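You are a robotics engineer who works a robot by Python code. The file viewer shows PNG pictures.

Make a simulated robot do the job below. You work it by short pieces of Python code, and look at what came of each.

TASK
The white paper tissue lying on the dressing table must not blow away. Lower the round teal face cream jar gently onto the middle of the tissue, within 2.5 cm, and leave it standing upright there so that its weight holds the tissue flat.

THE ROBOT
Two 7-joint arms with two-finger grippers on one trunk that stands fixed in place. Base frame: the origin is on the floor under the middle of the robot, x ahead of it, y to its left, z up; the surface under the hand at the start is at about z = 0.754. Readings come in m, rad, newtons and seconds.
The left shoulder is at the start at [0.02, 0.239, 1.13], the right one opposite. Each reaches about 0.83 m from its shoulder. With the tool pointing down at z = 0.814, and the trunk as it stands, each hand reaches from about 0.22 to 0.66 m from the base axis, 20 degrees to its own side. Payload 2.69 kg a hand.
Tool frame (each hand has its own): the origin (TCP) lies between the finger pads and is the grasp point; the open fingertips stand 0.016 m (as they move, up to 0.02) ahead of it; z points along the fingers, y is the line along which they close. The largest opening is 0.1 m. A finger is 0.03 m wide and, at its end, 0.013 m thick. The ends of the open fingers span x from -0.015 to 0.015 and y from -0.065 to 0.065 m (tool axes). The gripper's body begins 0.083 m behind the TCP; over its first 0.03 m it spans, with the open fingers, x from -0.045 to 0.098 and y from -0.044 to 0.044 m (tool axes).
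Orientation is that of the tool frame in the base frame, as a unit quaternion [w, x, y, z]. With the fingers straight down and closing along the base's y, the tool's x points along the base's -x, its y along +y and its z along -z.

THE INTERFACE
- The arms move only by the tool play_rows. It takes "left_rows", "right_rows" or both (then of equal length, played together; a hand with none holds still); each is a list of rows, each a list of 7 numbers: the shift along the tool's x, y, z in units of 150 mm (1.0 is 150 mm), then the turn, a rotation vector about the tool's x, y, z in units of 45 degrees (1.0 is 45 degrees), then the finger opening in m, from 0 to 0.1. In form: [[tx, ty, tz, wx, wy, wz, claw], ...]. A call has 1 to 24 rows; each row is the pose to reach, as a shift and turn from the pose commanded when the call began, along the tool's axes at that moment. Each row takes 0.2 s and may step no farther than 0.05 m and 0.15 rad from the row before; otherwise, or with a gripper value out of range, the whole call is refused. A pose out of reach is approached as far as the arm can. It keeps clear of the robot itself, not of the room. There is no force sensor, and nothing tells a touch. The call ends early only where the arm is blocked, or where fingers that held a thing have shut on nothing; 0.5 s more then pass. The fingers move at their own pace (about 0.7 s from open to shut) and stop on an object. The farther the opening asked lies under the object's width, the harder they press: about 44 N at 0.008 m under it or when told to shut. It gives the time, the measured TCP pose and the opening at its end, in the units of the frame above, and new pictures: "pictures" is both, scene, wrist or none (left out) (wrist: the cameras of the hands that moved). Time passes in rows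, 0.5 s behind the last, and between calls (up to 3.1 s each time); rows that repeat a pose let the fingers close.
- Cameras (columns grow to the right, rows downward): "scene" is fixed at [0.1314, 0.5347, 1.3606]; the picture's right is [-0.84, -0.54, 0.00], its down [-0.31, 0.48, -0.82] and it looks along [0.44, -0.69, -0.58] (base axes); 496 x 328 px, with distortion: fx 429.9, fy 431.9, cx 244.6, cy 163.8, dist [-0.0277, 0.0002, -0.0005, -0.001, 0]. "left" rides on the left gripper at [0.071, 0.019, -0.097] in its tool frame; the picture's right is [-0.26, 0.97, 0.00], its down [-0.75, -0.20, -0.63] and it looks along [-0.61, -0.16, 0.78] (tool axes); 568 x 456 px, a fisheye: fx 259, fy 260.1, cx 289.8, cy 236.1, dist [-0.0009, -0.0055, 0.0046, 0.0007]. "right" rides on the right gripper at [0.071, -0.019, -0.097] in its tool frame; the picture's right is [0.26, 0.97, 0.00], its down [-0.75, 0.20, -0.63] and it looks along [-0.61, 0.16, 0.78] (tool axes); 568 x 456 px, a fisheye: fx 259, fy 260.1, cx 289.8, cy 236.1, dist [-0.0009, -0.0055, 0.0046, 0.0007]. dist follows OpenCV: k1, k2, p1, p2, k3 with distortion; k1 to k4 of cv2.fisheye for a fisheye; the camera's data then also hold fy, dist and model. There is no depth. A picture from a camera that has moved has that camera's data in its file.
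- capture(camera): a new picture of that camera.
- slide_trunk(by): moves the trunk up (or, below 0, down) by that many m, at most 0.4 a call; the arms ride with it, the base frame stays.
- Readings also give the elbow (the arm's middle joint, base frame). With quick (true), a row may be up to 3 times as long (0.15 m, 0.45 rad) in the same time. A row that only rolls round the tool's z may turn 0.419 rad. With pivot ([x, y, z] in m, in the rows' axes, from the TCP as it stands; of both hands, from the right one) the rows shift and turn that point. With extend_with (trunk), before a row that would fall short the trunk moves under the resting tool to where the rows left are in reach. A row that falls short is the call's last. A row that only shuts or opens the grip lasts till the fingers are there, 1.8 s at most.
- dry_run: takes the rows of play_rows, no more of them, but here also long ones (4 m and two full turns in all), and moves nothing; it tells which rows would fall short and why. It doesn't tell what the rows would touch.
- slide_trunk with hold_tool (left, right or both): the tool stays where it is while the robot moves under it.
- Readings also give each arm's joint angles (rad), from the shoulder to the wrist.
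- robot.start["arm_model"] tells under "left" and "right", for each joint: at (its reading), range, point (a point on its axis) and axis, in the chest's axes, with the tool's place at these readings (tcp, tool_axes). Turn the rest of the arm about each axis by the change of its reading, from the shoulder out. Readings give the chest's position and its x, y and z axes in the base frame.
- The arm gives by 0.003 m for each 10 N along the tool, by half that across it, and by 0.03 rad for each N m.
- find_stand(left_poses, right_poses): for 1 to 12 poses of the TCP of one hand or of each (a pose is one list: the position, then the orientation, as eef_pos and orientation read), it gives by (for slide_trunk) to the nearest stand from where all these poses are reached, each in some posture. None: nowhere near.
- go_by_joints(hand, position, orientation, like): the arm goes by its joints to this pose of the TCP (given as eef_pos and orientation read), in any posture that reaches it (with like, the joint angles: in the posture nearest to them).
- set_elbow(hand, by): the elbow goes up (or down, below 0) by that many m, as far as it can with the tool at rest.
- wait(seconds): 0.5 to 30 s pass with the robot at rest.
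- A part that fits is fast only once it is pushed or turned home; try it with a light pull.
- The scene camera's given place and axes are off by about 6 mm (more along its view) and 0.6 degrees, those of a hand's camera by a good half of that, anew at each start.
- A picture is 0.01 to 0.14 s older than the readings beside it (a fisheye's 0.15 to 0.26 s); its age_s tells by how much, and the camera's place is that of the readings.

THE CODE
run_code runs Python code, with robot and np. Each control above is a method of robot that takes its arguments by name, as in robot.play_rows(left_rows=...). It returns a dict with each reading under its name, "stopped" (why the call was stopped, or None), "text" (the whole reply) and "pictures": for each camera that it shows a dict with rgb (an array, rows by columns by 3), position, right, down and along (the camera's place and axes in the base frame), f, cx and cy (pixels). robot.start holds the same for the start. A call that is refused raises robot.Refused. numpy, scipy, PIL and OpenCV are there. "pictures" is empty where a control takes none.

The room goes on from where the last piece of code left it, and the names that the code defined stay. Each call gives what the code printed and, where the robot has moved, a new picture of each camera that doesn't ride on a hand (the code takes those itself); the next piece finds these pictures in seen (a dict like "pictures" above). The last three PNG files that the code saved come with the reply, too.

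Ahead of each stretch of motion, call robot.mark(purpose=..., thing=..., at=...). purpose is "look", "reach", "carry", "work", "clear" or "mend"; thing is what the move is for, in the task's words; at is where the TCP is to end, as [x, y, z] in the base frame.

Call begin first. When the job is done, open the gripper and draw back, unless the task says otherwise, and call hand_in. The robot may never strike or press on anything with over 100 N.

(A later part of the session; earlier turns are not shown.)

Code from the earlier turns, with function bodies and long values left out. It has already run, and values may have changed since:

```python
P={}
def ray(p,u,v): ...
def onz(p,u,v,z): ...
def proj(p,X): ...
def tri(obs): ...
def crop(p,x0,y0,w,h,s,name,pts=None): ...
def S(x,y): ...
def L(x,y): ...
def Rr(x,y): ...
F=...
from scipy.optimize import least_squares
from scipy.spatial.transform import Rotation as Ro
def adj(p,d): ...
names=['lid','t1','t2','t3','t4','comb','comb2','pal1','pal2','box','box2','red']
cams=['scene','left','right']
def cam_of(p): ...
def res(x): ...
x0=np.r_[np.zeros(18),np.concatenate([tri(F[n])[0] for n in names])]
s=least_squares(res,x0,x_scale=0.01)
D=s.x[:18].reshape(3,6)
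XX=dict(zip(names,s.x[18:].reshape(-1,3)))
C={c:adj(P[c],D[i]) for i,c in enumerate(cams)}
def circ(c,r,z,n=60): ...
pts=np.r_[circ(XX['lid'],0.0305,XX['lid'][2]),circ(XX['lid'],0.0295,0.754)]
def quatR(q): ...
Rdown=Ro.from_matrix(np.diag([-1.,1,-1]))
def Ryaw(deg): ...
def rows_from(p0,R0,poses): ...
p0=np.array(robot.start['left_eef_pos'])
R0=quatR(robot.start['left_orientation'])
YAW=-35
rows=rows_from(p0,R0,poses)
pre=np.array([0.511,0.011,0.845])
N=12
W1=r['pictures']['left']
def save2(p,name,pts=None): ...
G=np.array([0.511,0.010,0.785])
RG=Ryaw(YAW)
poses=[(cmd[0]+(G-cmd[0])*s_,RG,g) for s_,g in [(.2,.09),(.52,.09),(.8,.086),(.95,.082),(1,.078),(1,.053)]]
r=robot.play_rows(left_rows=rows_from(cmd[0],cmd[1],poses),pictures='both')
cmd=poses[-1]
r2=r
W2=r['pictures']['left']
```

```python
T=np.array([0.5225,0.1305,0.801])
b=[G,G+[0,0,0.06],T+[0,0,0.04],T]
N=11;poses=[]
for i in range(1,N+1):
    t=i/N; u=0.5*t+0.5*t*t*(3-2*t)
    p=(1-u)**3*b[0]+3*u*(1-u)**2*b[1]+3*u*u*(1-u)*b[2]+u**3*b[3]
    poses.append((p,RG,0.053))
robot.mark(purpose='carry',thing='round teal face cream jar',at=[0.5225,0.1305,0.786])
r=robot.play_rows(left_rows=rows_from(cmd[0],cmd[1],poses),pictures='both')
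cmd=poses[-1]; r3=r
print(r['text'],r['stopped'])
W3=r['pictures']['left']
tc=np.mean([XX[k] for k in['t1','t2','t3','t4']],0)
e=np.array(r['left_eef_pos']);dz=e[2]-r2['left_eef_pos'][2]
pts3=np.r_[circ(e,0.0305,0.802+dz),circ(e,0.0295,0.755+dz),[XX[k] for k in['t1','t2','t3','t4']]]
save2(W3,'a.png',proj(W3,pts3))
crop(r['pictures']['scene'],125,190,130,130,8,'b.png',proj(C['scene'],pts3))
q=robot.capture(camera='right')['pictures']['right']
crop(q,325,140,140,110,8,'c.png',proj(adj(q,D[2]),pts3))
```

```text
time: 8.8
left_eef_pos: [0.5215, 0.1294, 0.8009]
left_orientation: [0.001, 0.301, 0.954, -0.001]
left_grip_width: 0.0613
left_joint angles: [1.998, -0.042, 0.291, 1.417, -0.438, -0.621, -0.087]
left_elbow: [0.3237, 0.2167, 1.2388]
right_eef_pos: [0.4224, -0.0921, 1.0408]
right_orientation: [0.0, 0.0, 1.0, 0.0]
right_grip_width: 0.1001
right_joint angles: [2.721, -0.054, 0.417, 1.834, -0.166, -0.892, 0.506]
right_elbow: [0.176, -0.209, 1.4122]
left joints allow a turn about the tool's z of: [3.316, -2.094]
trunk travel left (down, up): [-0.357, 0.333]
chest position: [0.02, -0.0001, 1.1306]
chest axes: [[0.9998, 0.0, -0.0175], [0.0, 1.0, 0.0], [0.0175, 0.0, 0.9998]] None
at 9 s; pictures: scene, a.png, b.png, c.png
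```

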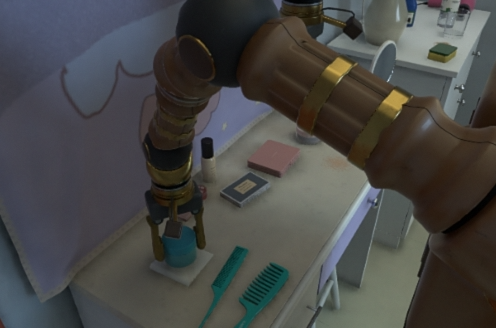

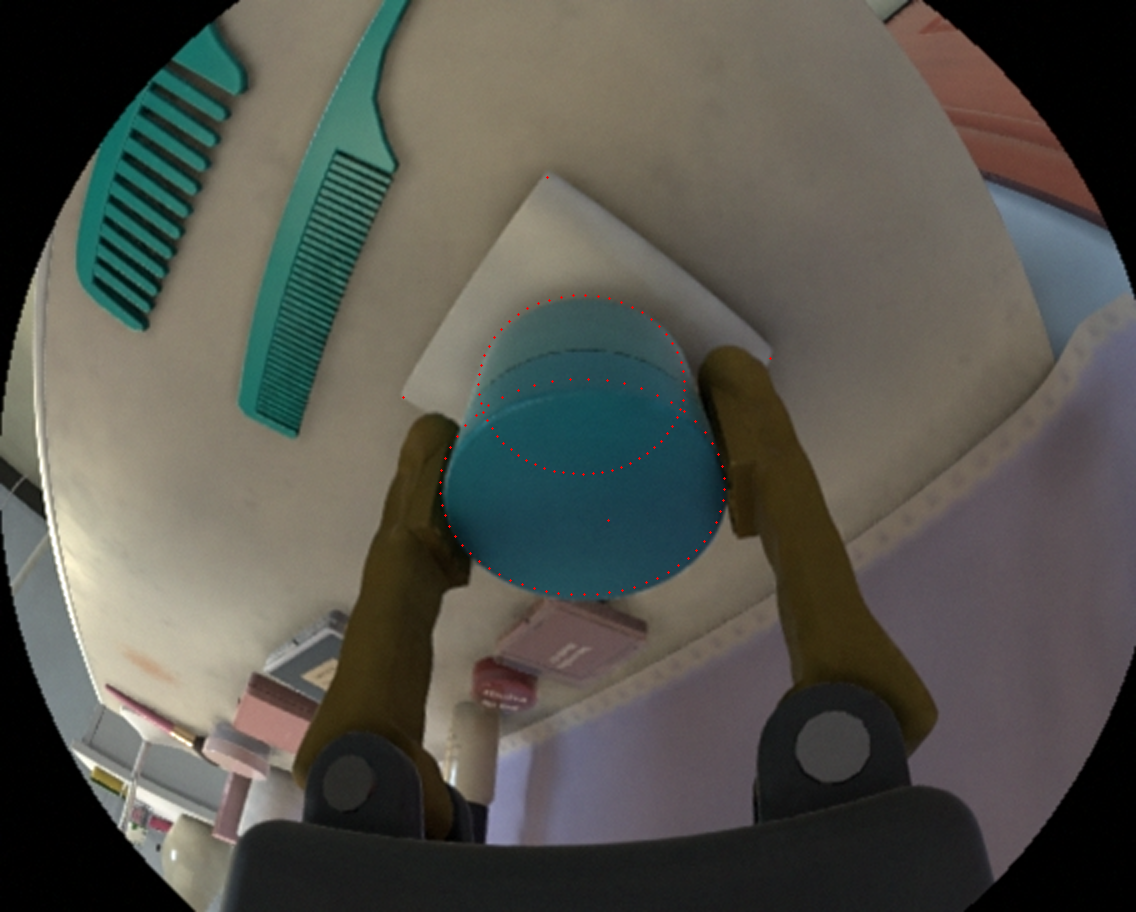

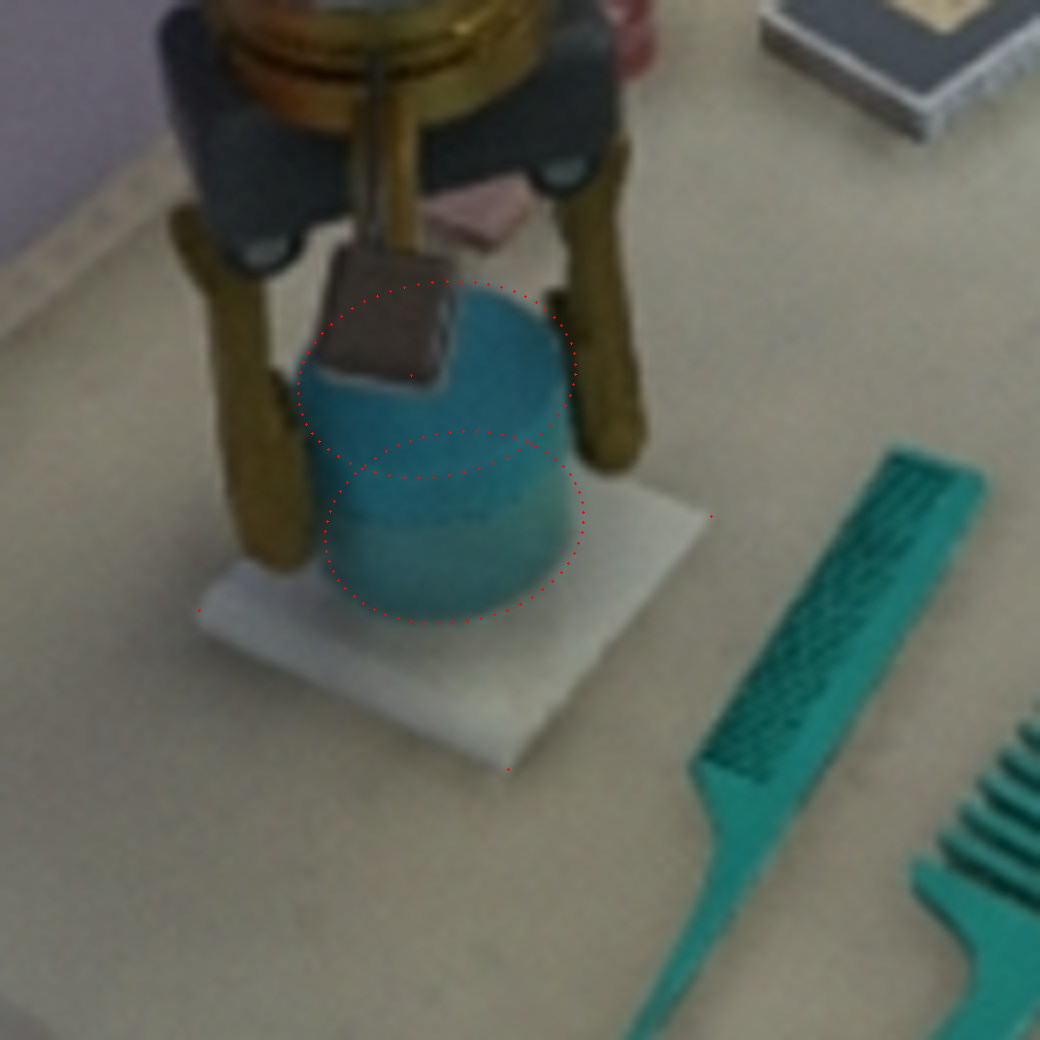

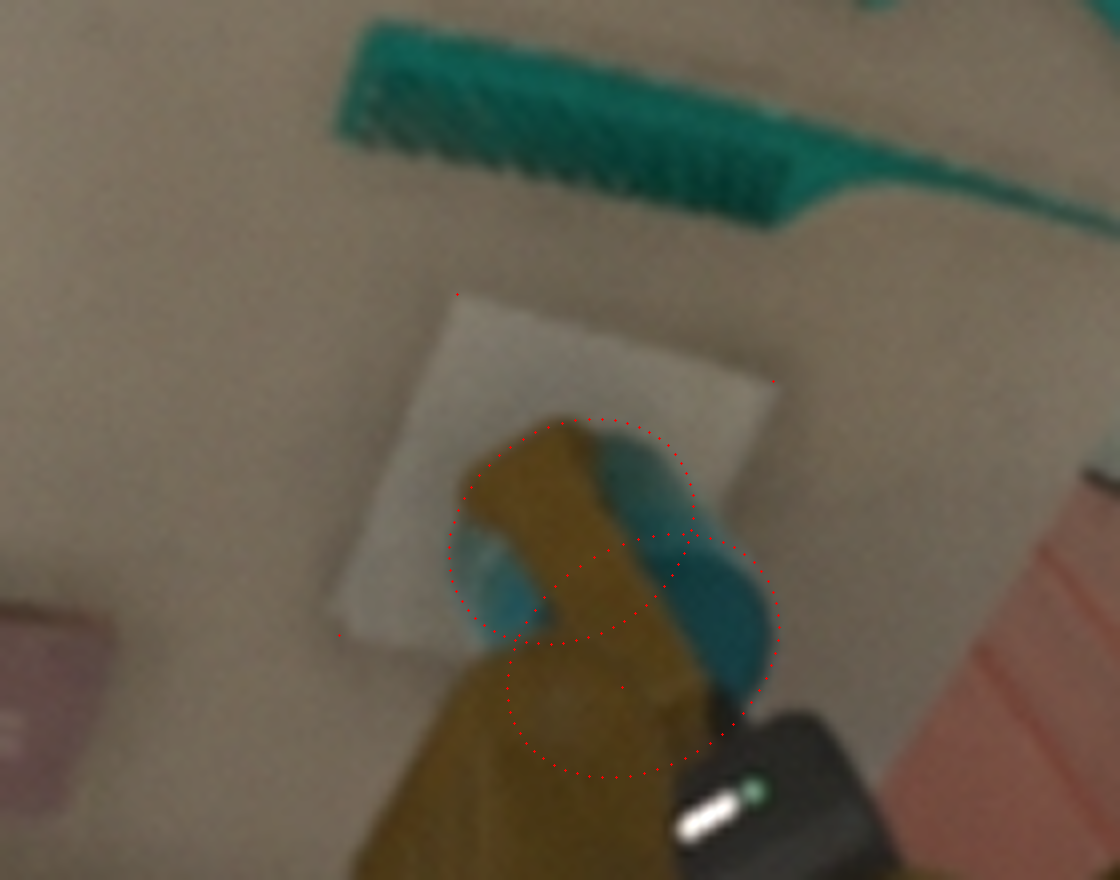

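```python
poses=[(np.array([0.5222,0.1305,z]),RG,0.053) for z in [0.7975,0.794,0.7912,0.789,0.7873,0.786]]
robot.mark(purpose='carry',thing='round teal face cream jar',at=[0.5222,0.1305,0.786])
r=robot.play_rows(left_rows=rows_from(cmd[0],cmd[1],poses),pictures='both')
cmd=poses[-1]; r4=r
print(r['text'],r['stopped'])
W4=r['pictures']['left']
e=np.array(r['left_eef_pos']);dz=e[2]-r2['left_eef_pos'][2]
pts4=np.r_[circ(e,0.0305,0.802+dz),circ(e,0.0295,0.755+dz),[XX[k] for k in['t1','t2','t3','t4']]]
save2(W4,'a.png',proj(W4,pts4))
crop(r['pictures']['scene'],125,190,130,130,8,'b.png',proj(C['scene'],pts4))
q=robot.capture(camera='right')['pictures']['right']
crop(q,325,140,140,110,8,'c.png',proj(adj(q,D[2]),pts4))
```

```text
time: 10.2
left_eef_pos: [0.5207, 0.1293, 0.788]
left_orientation: [0.001, 0.301, 0.954, -0.001]
left_grip_width: 0.0613
left_joint angles: [1.967, -0.049, 0.284, 1.403, -0.442, -0.604, -0.087]
left_elbow: [0.3267, 0.2155, 1.2282]
right_eef_pos: [0.422, -0.0922, 1.041]
right_orientation: [0.0, 0.0, 1.0, 0.0]
right_grip_width: 0.1001
right_joint angles: [2.721, -0.054, 0.417, 1.834, -0.166, -0.892, 0.506]
right_elbow: [0.176, -0.209, 1.4122]
left joints allow a turn about the tool's z of: [3.316, -2.269]
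trunk travel left (down, up): [-0.357, 0.333]
chest position: [0.0196, -0.0002, 1.1307]
chest axes: [[0.9999, 0.0, -0.017], [0.0, 1.0, 0.0001], [0.017, -0.0001, 0.9999]] None
at 10 s; pictures: scene, a.png, b.png, c.png
```

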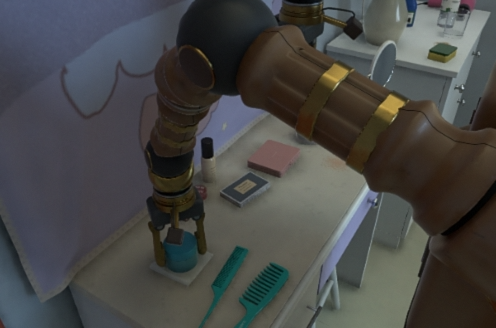

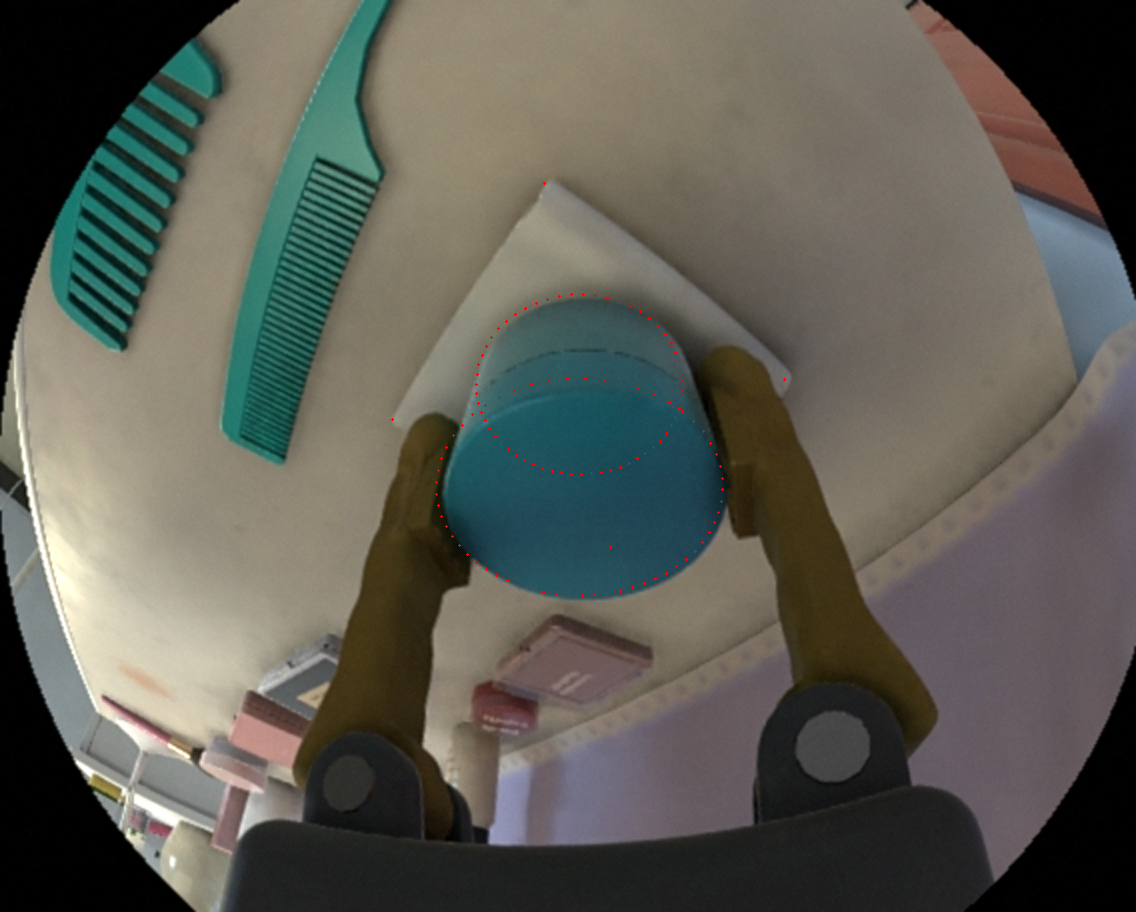

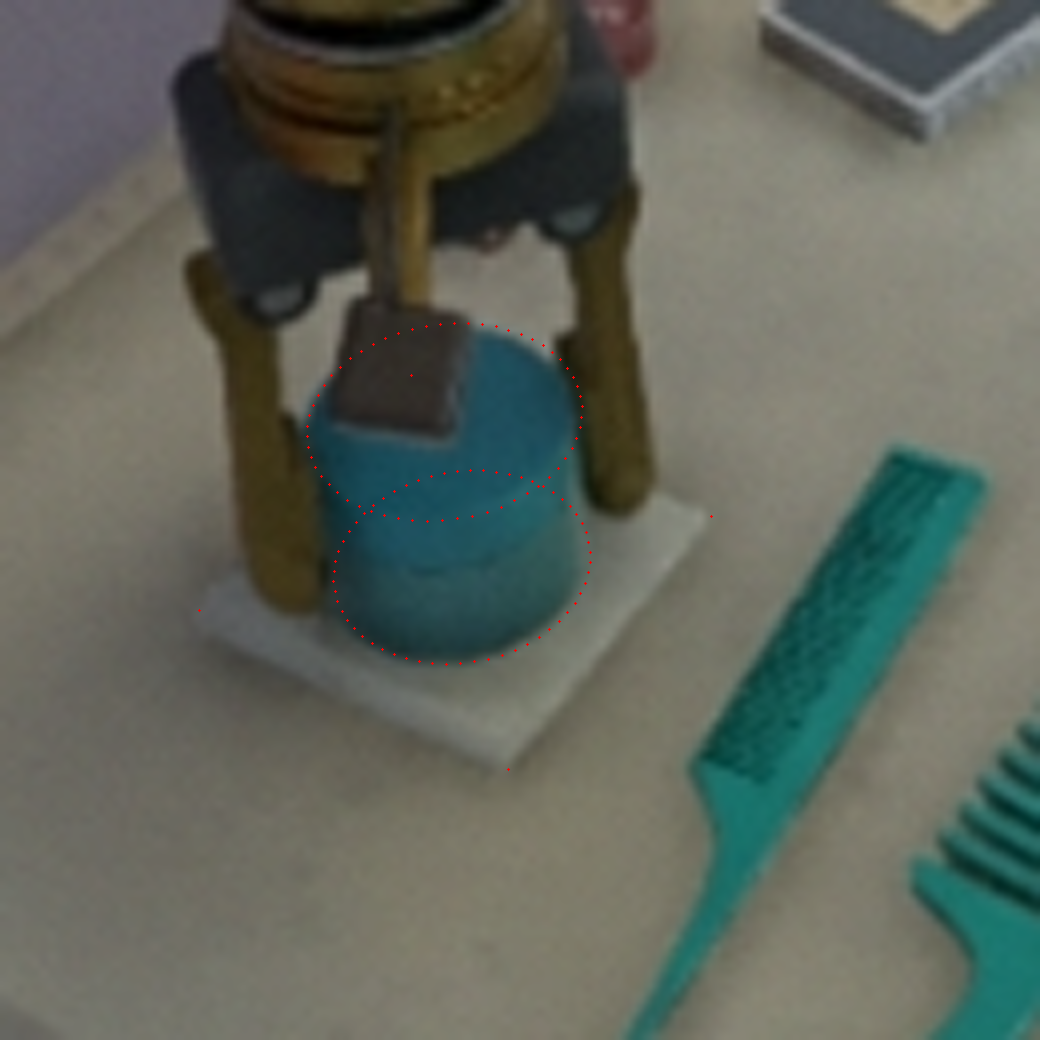

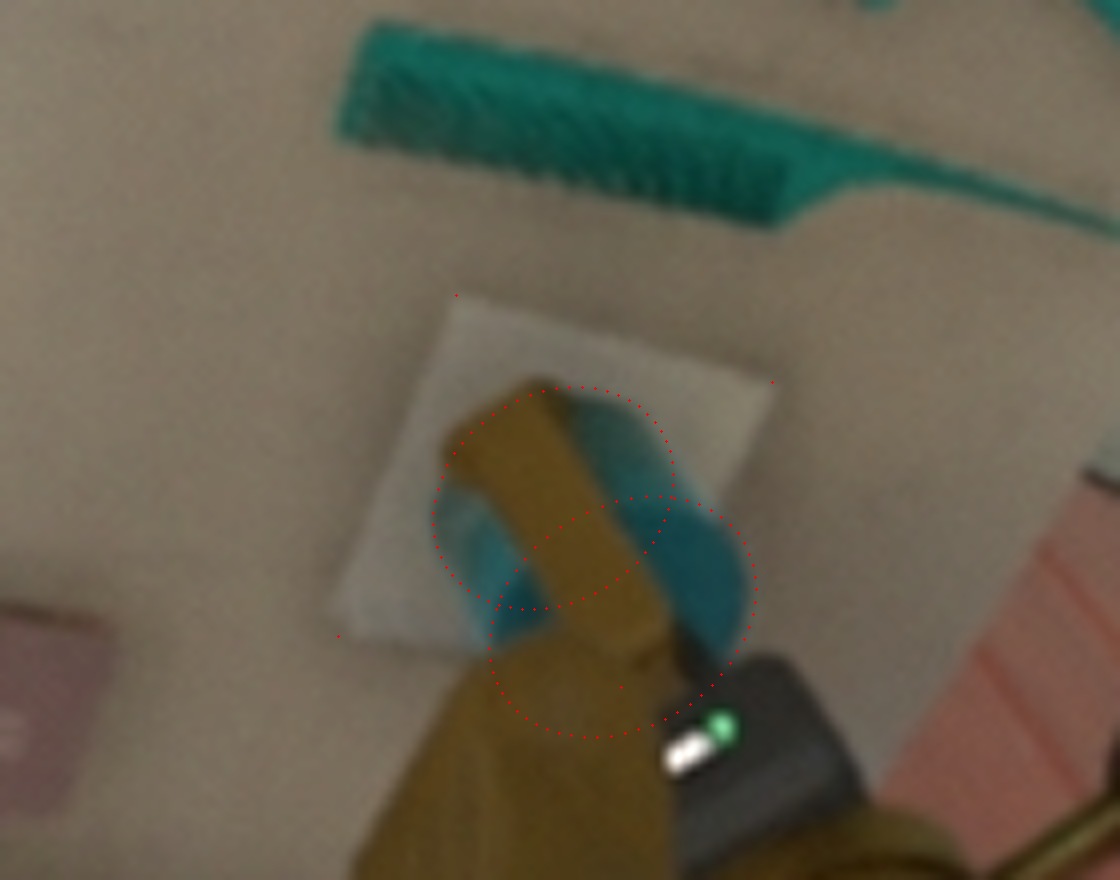

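```python
b0=cmd[0]
poses=[(b0,RG,0.085)]+[(b0+np.array(d),RG,g) for d,g in [([0,0,.008],.087),([0,0,.026],.09),([0,0,.052],.095),([-.002,.004,.083],.1),([-.007,.014,.113],.1),([-.013,.027,.137],.1),([-.018,.037,.152],.1),([-.02,.04,.157],.1)]]
robot.mark(purpose='clear',thing='round teal face cream jar',at=poses[-1][0].tolist())
r=robot.play_rows(left_rows=rows_from(cmd[0],cmd[1],poses),pictures='both')
cmd=poses[-1]; r5=r
print(r['text'],r['stopped'])
W5=r['pictures']['left']
save2(W5,'a.png',proj(W5,pts4))
crop(r['pictures']['scene'],125,190,130,130,8,'b.png',proj(C['scene'],pts4))
q=robot.capture(camera='right')['pictures']['right']
save2(q,'c.png')
```

```text
time: 13.3
left_eef_pos: [0.5012, 0.1705, 0.9441]
left_orientation: [-0.001, 0.299, 0.954, -0.001]
left_grip_width: 0.0995
left_joint angles: [2.367, 0.112, 0.326, 1.634, -0.428, -0.808, -0.143]
left_elbow: [0.2672, 0.2679, 1.3377]
right_eef_pos: [0.4223, -0.0921, 1.0408]
right_orientation: [0.0, 0.0, 1.0, 0.0]
right_grip_width: 0.1001
right_joint angles: [2.721, -0.054, 0.417, 1.834, -0.166, -0.894, 0.506]
right_elbow: [0.1738, -0.2091, 1.4134]
left joints allow a turn about the tool's z of: [3.316, -2.269]
trunk travel left (down, up): [-0.357, 0.333]
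chest position: [0.0201, -0.0, 1.1292]
chest axes: [[0.9998, 0.0, -0.0174], [0.0, 1.0, 0.0], [0.0174, 0.0, 0.9998]] None
at 13 s; pictures: scene, a.png, b.png, c.png
```

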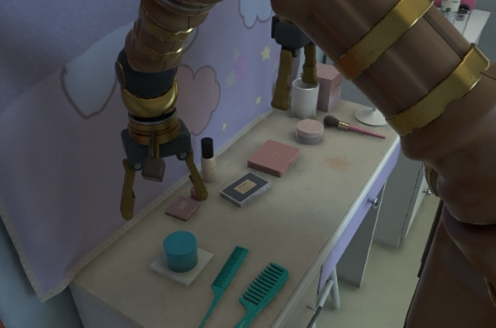

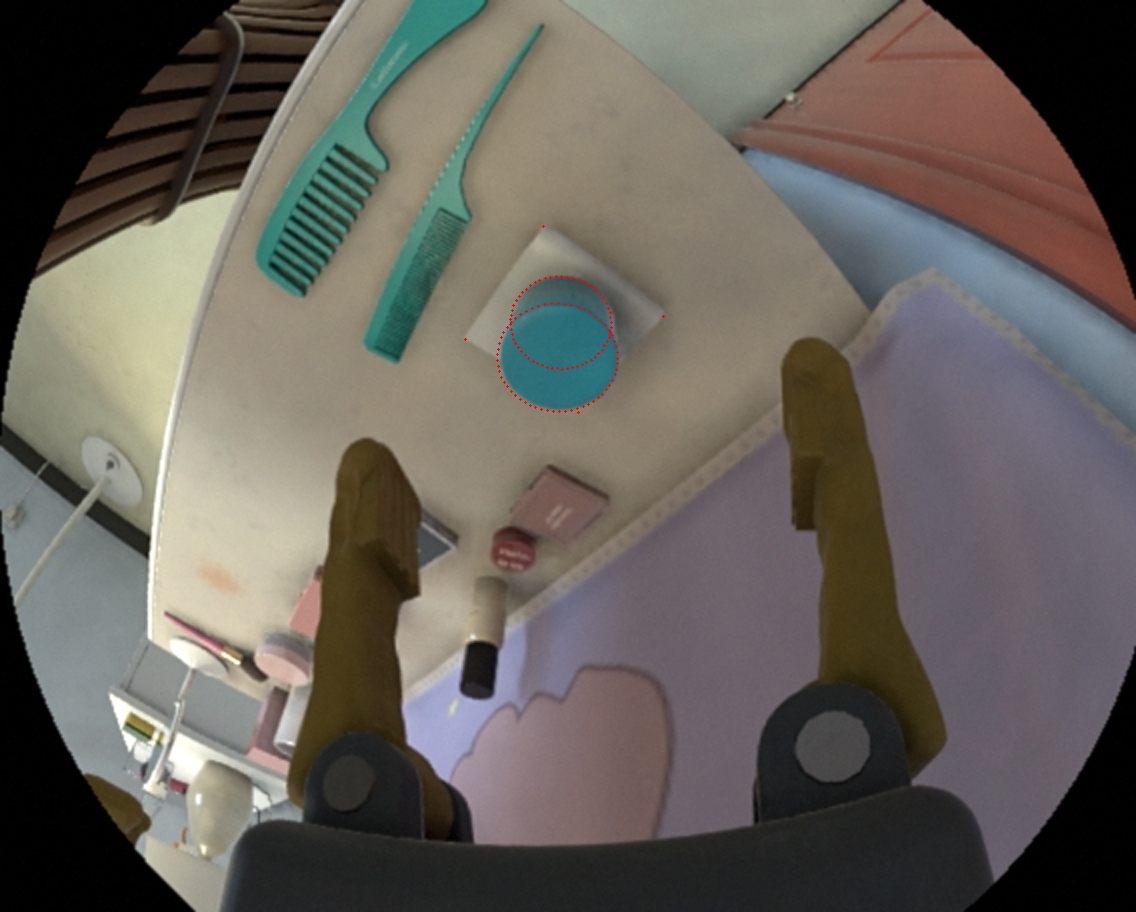

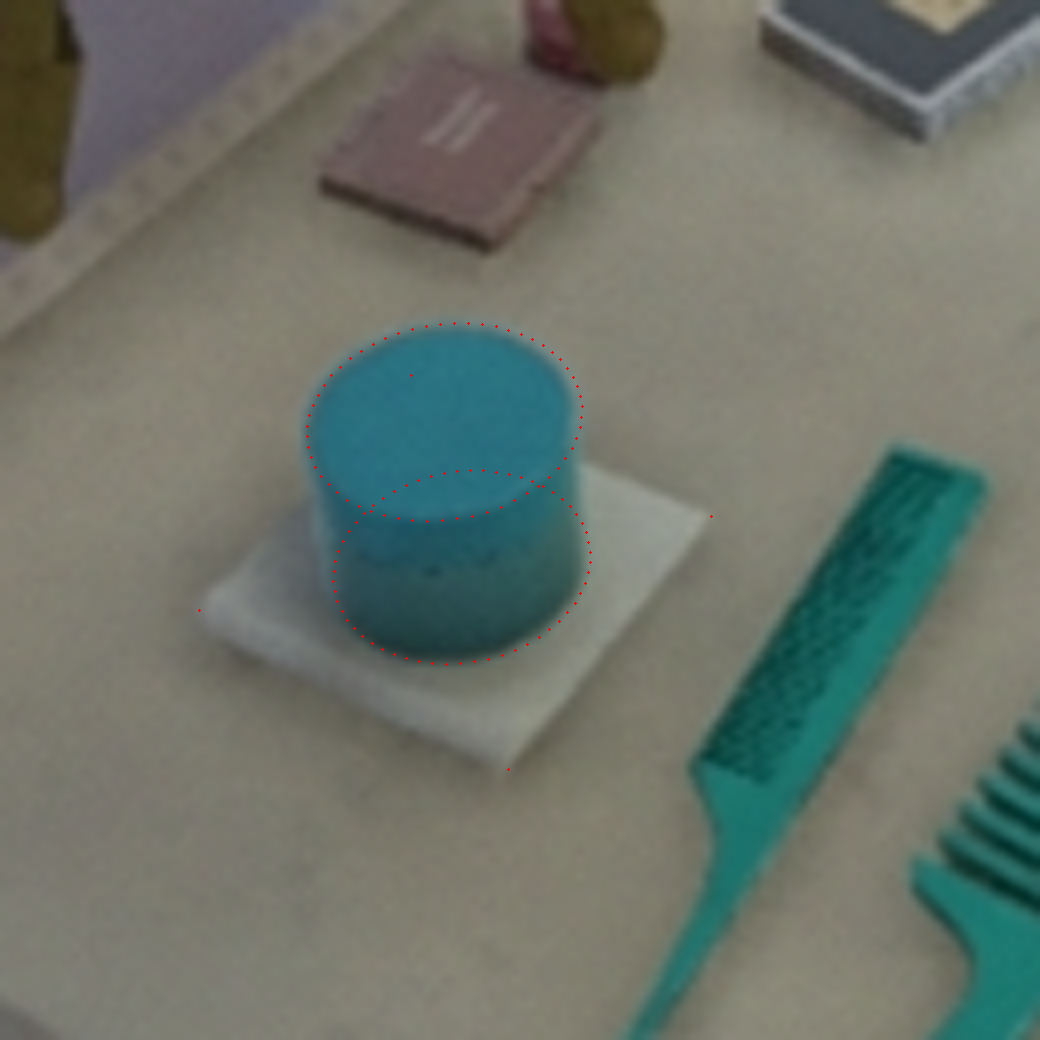

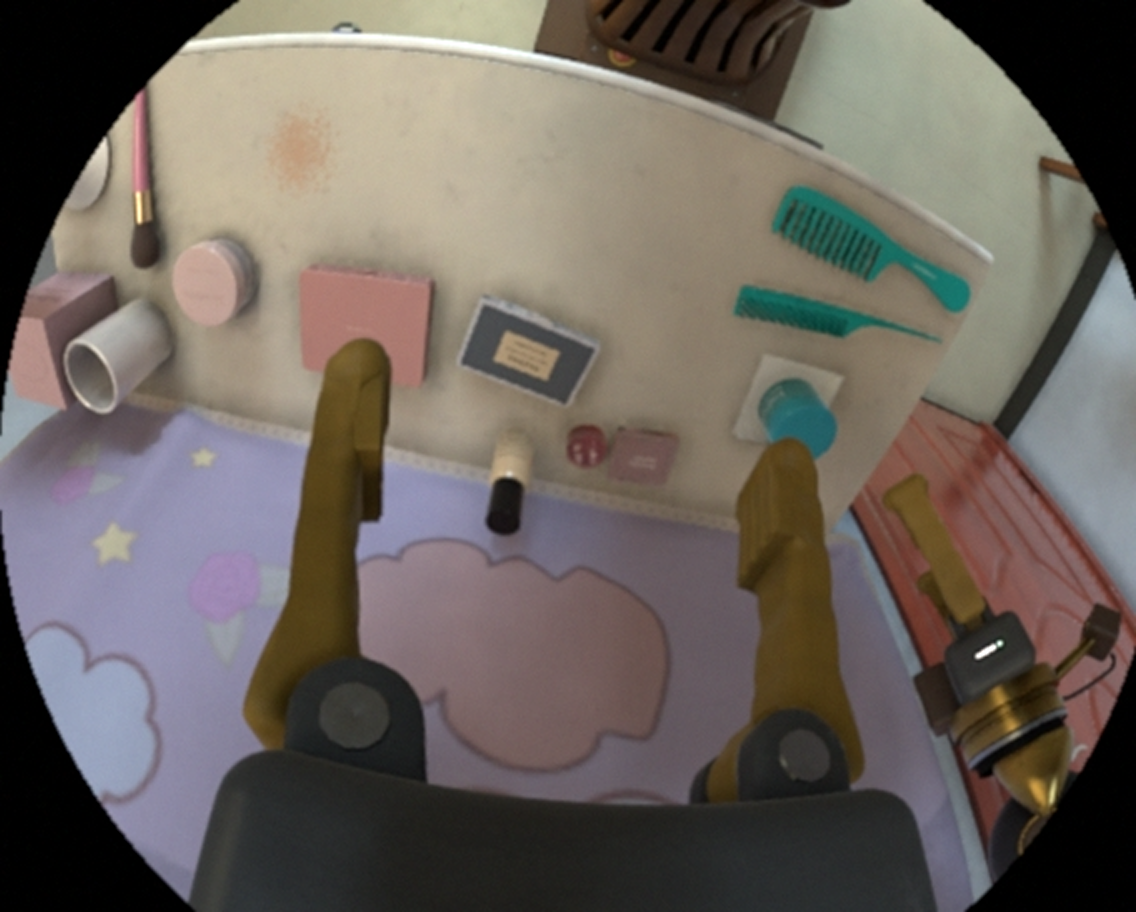

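Request:
hand_in()

```text
Handed in.
```

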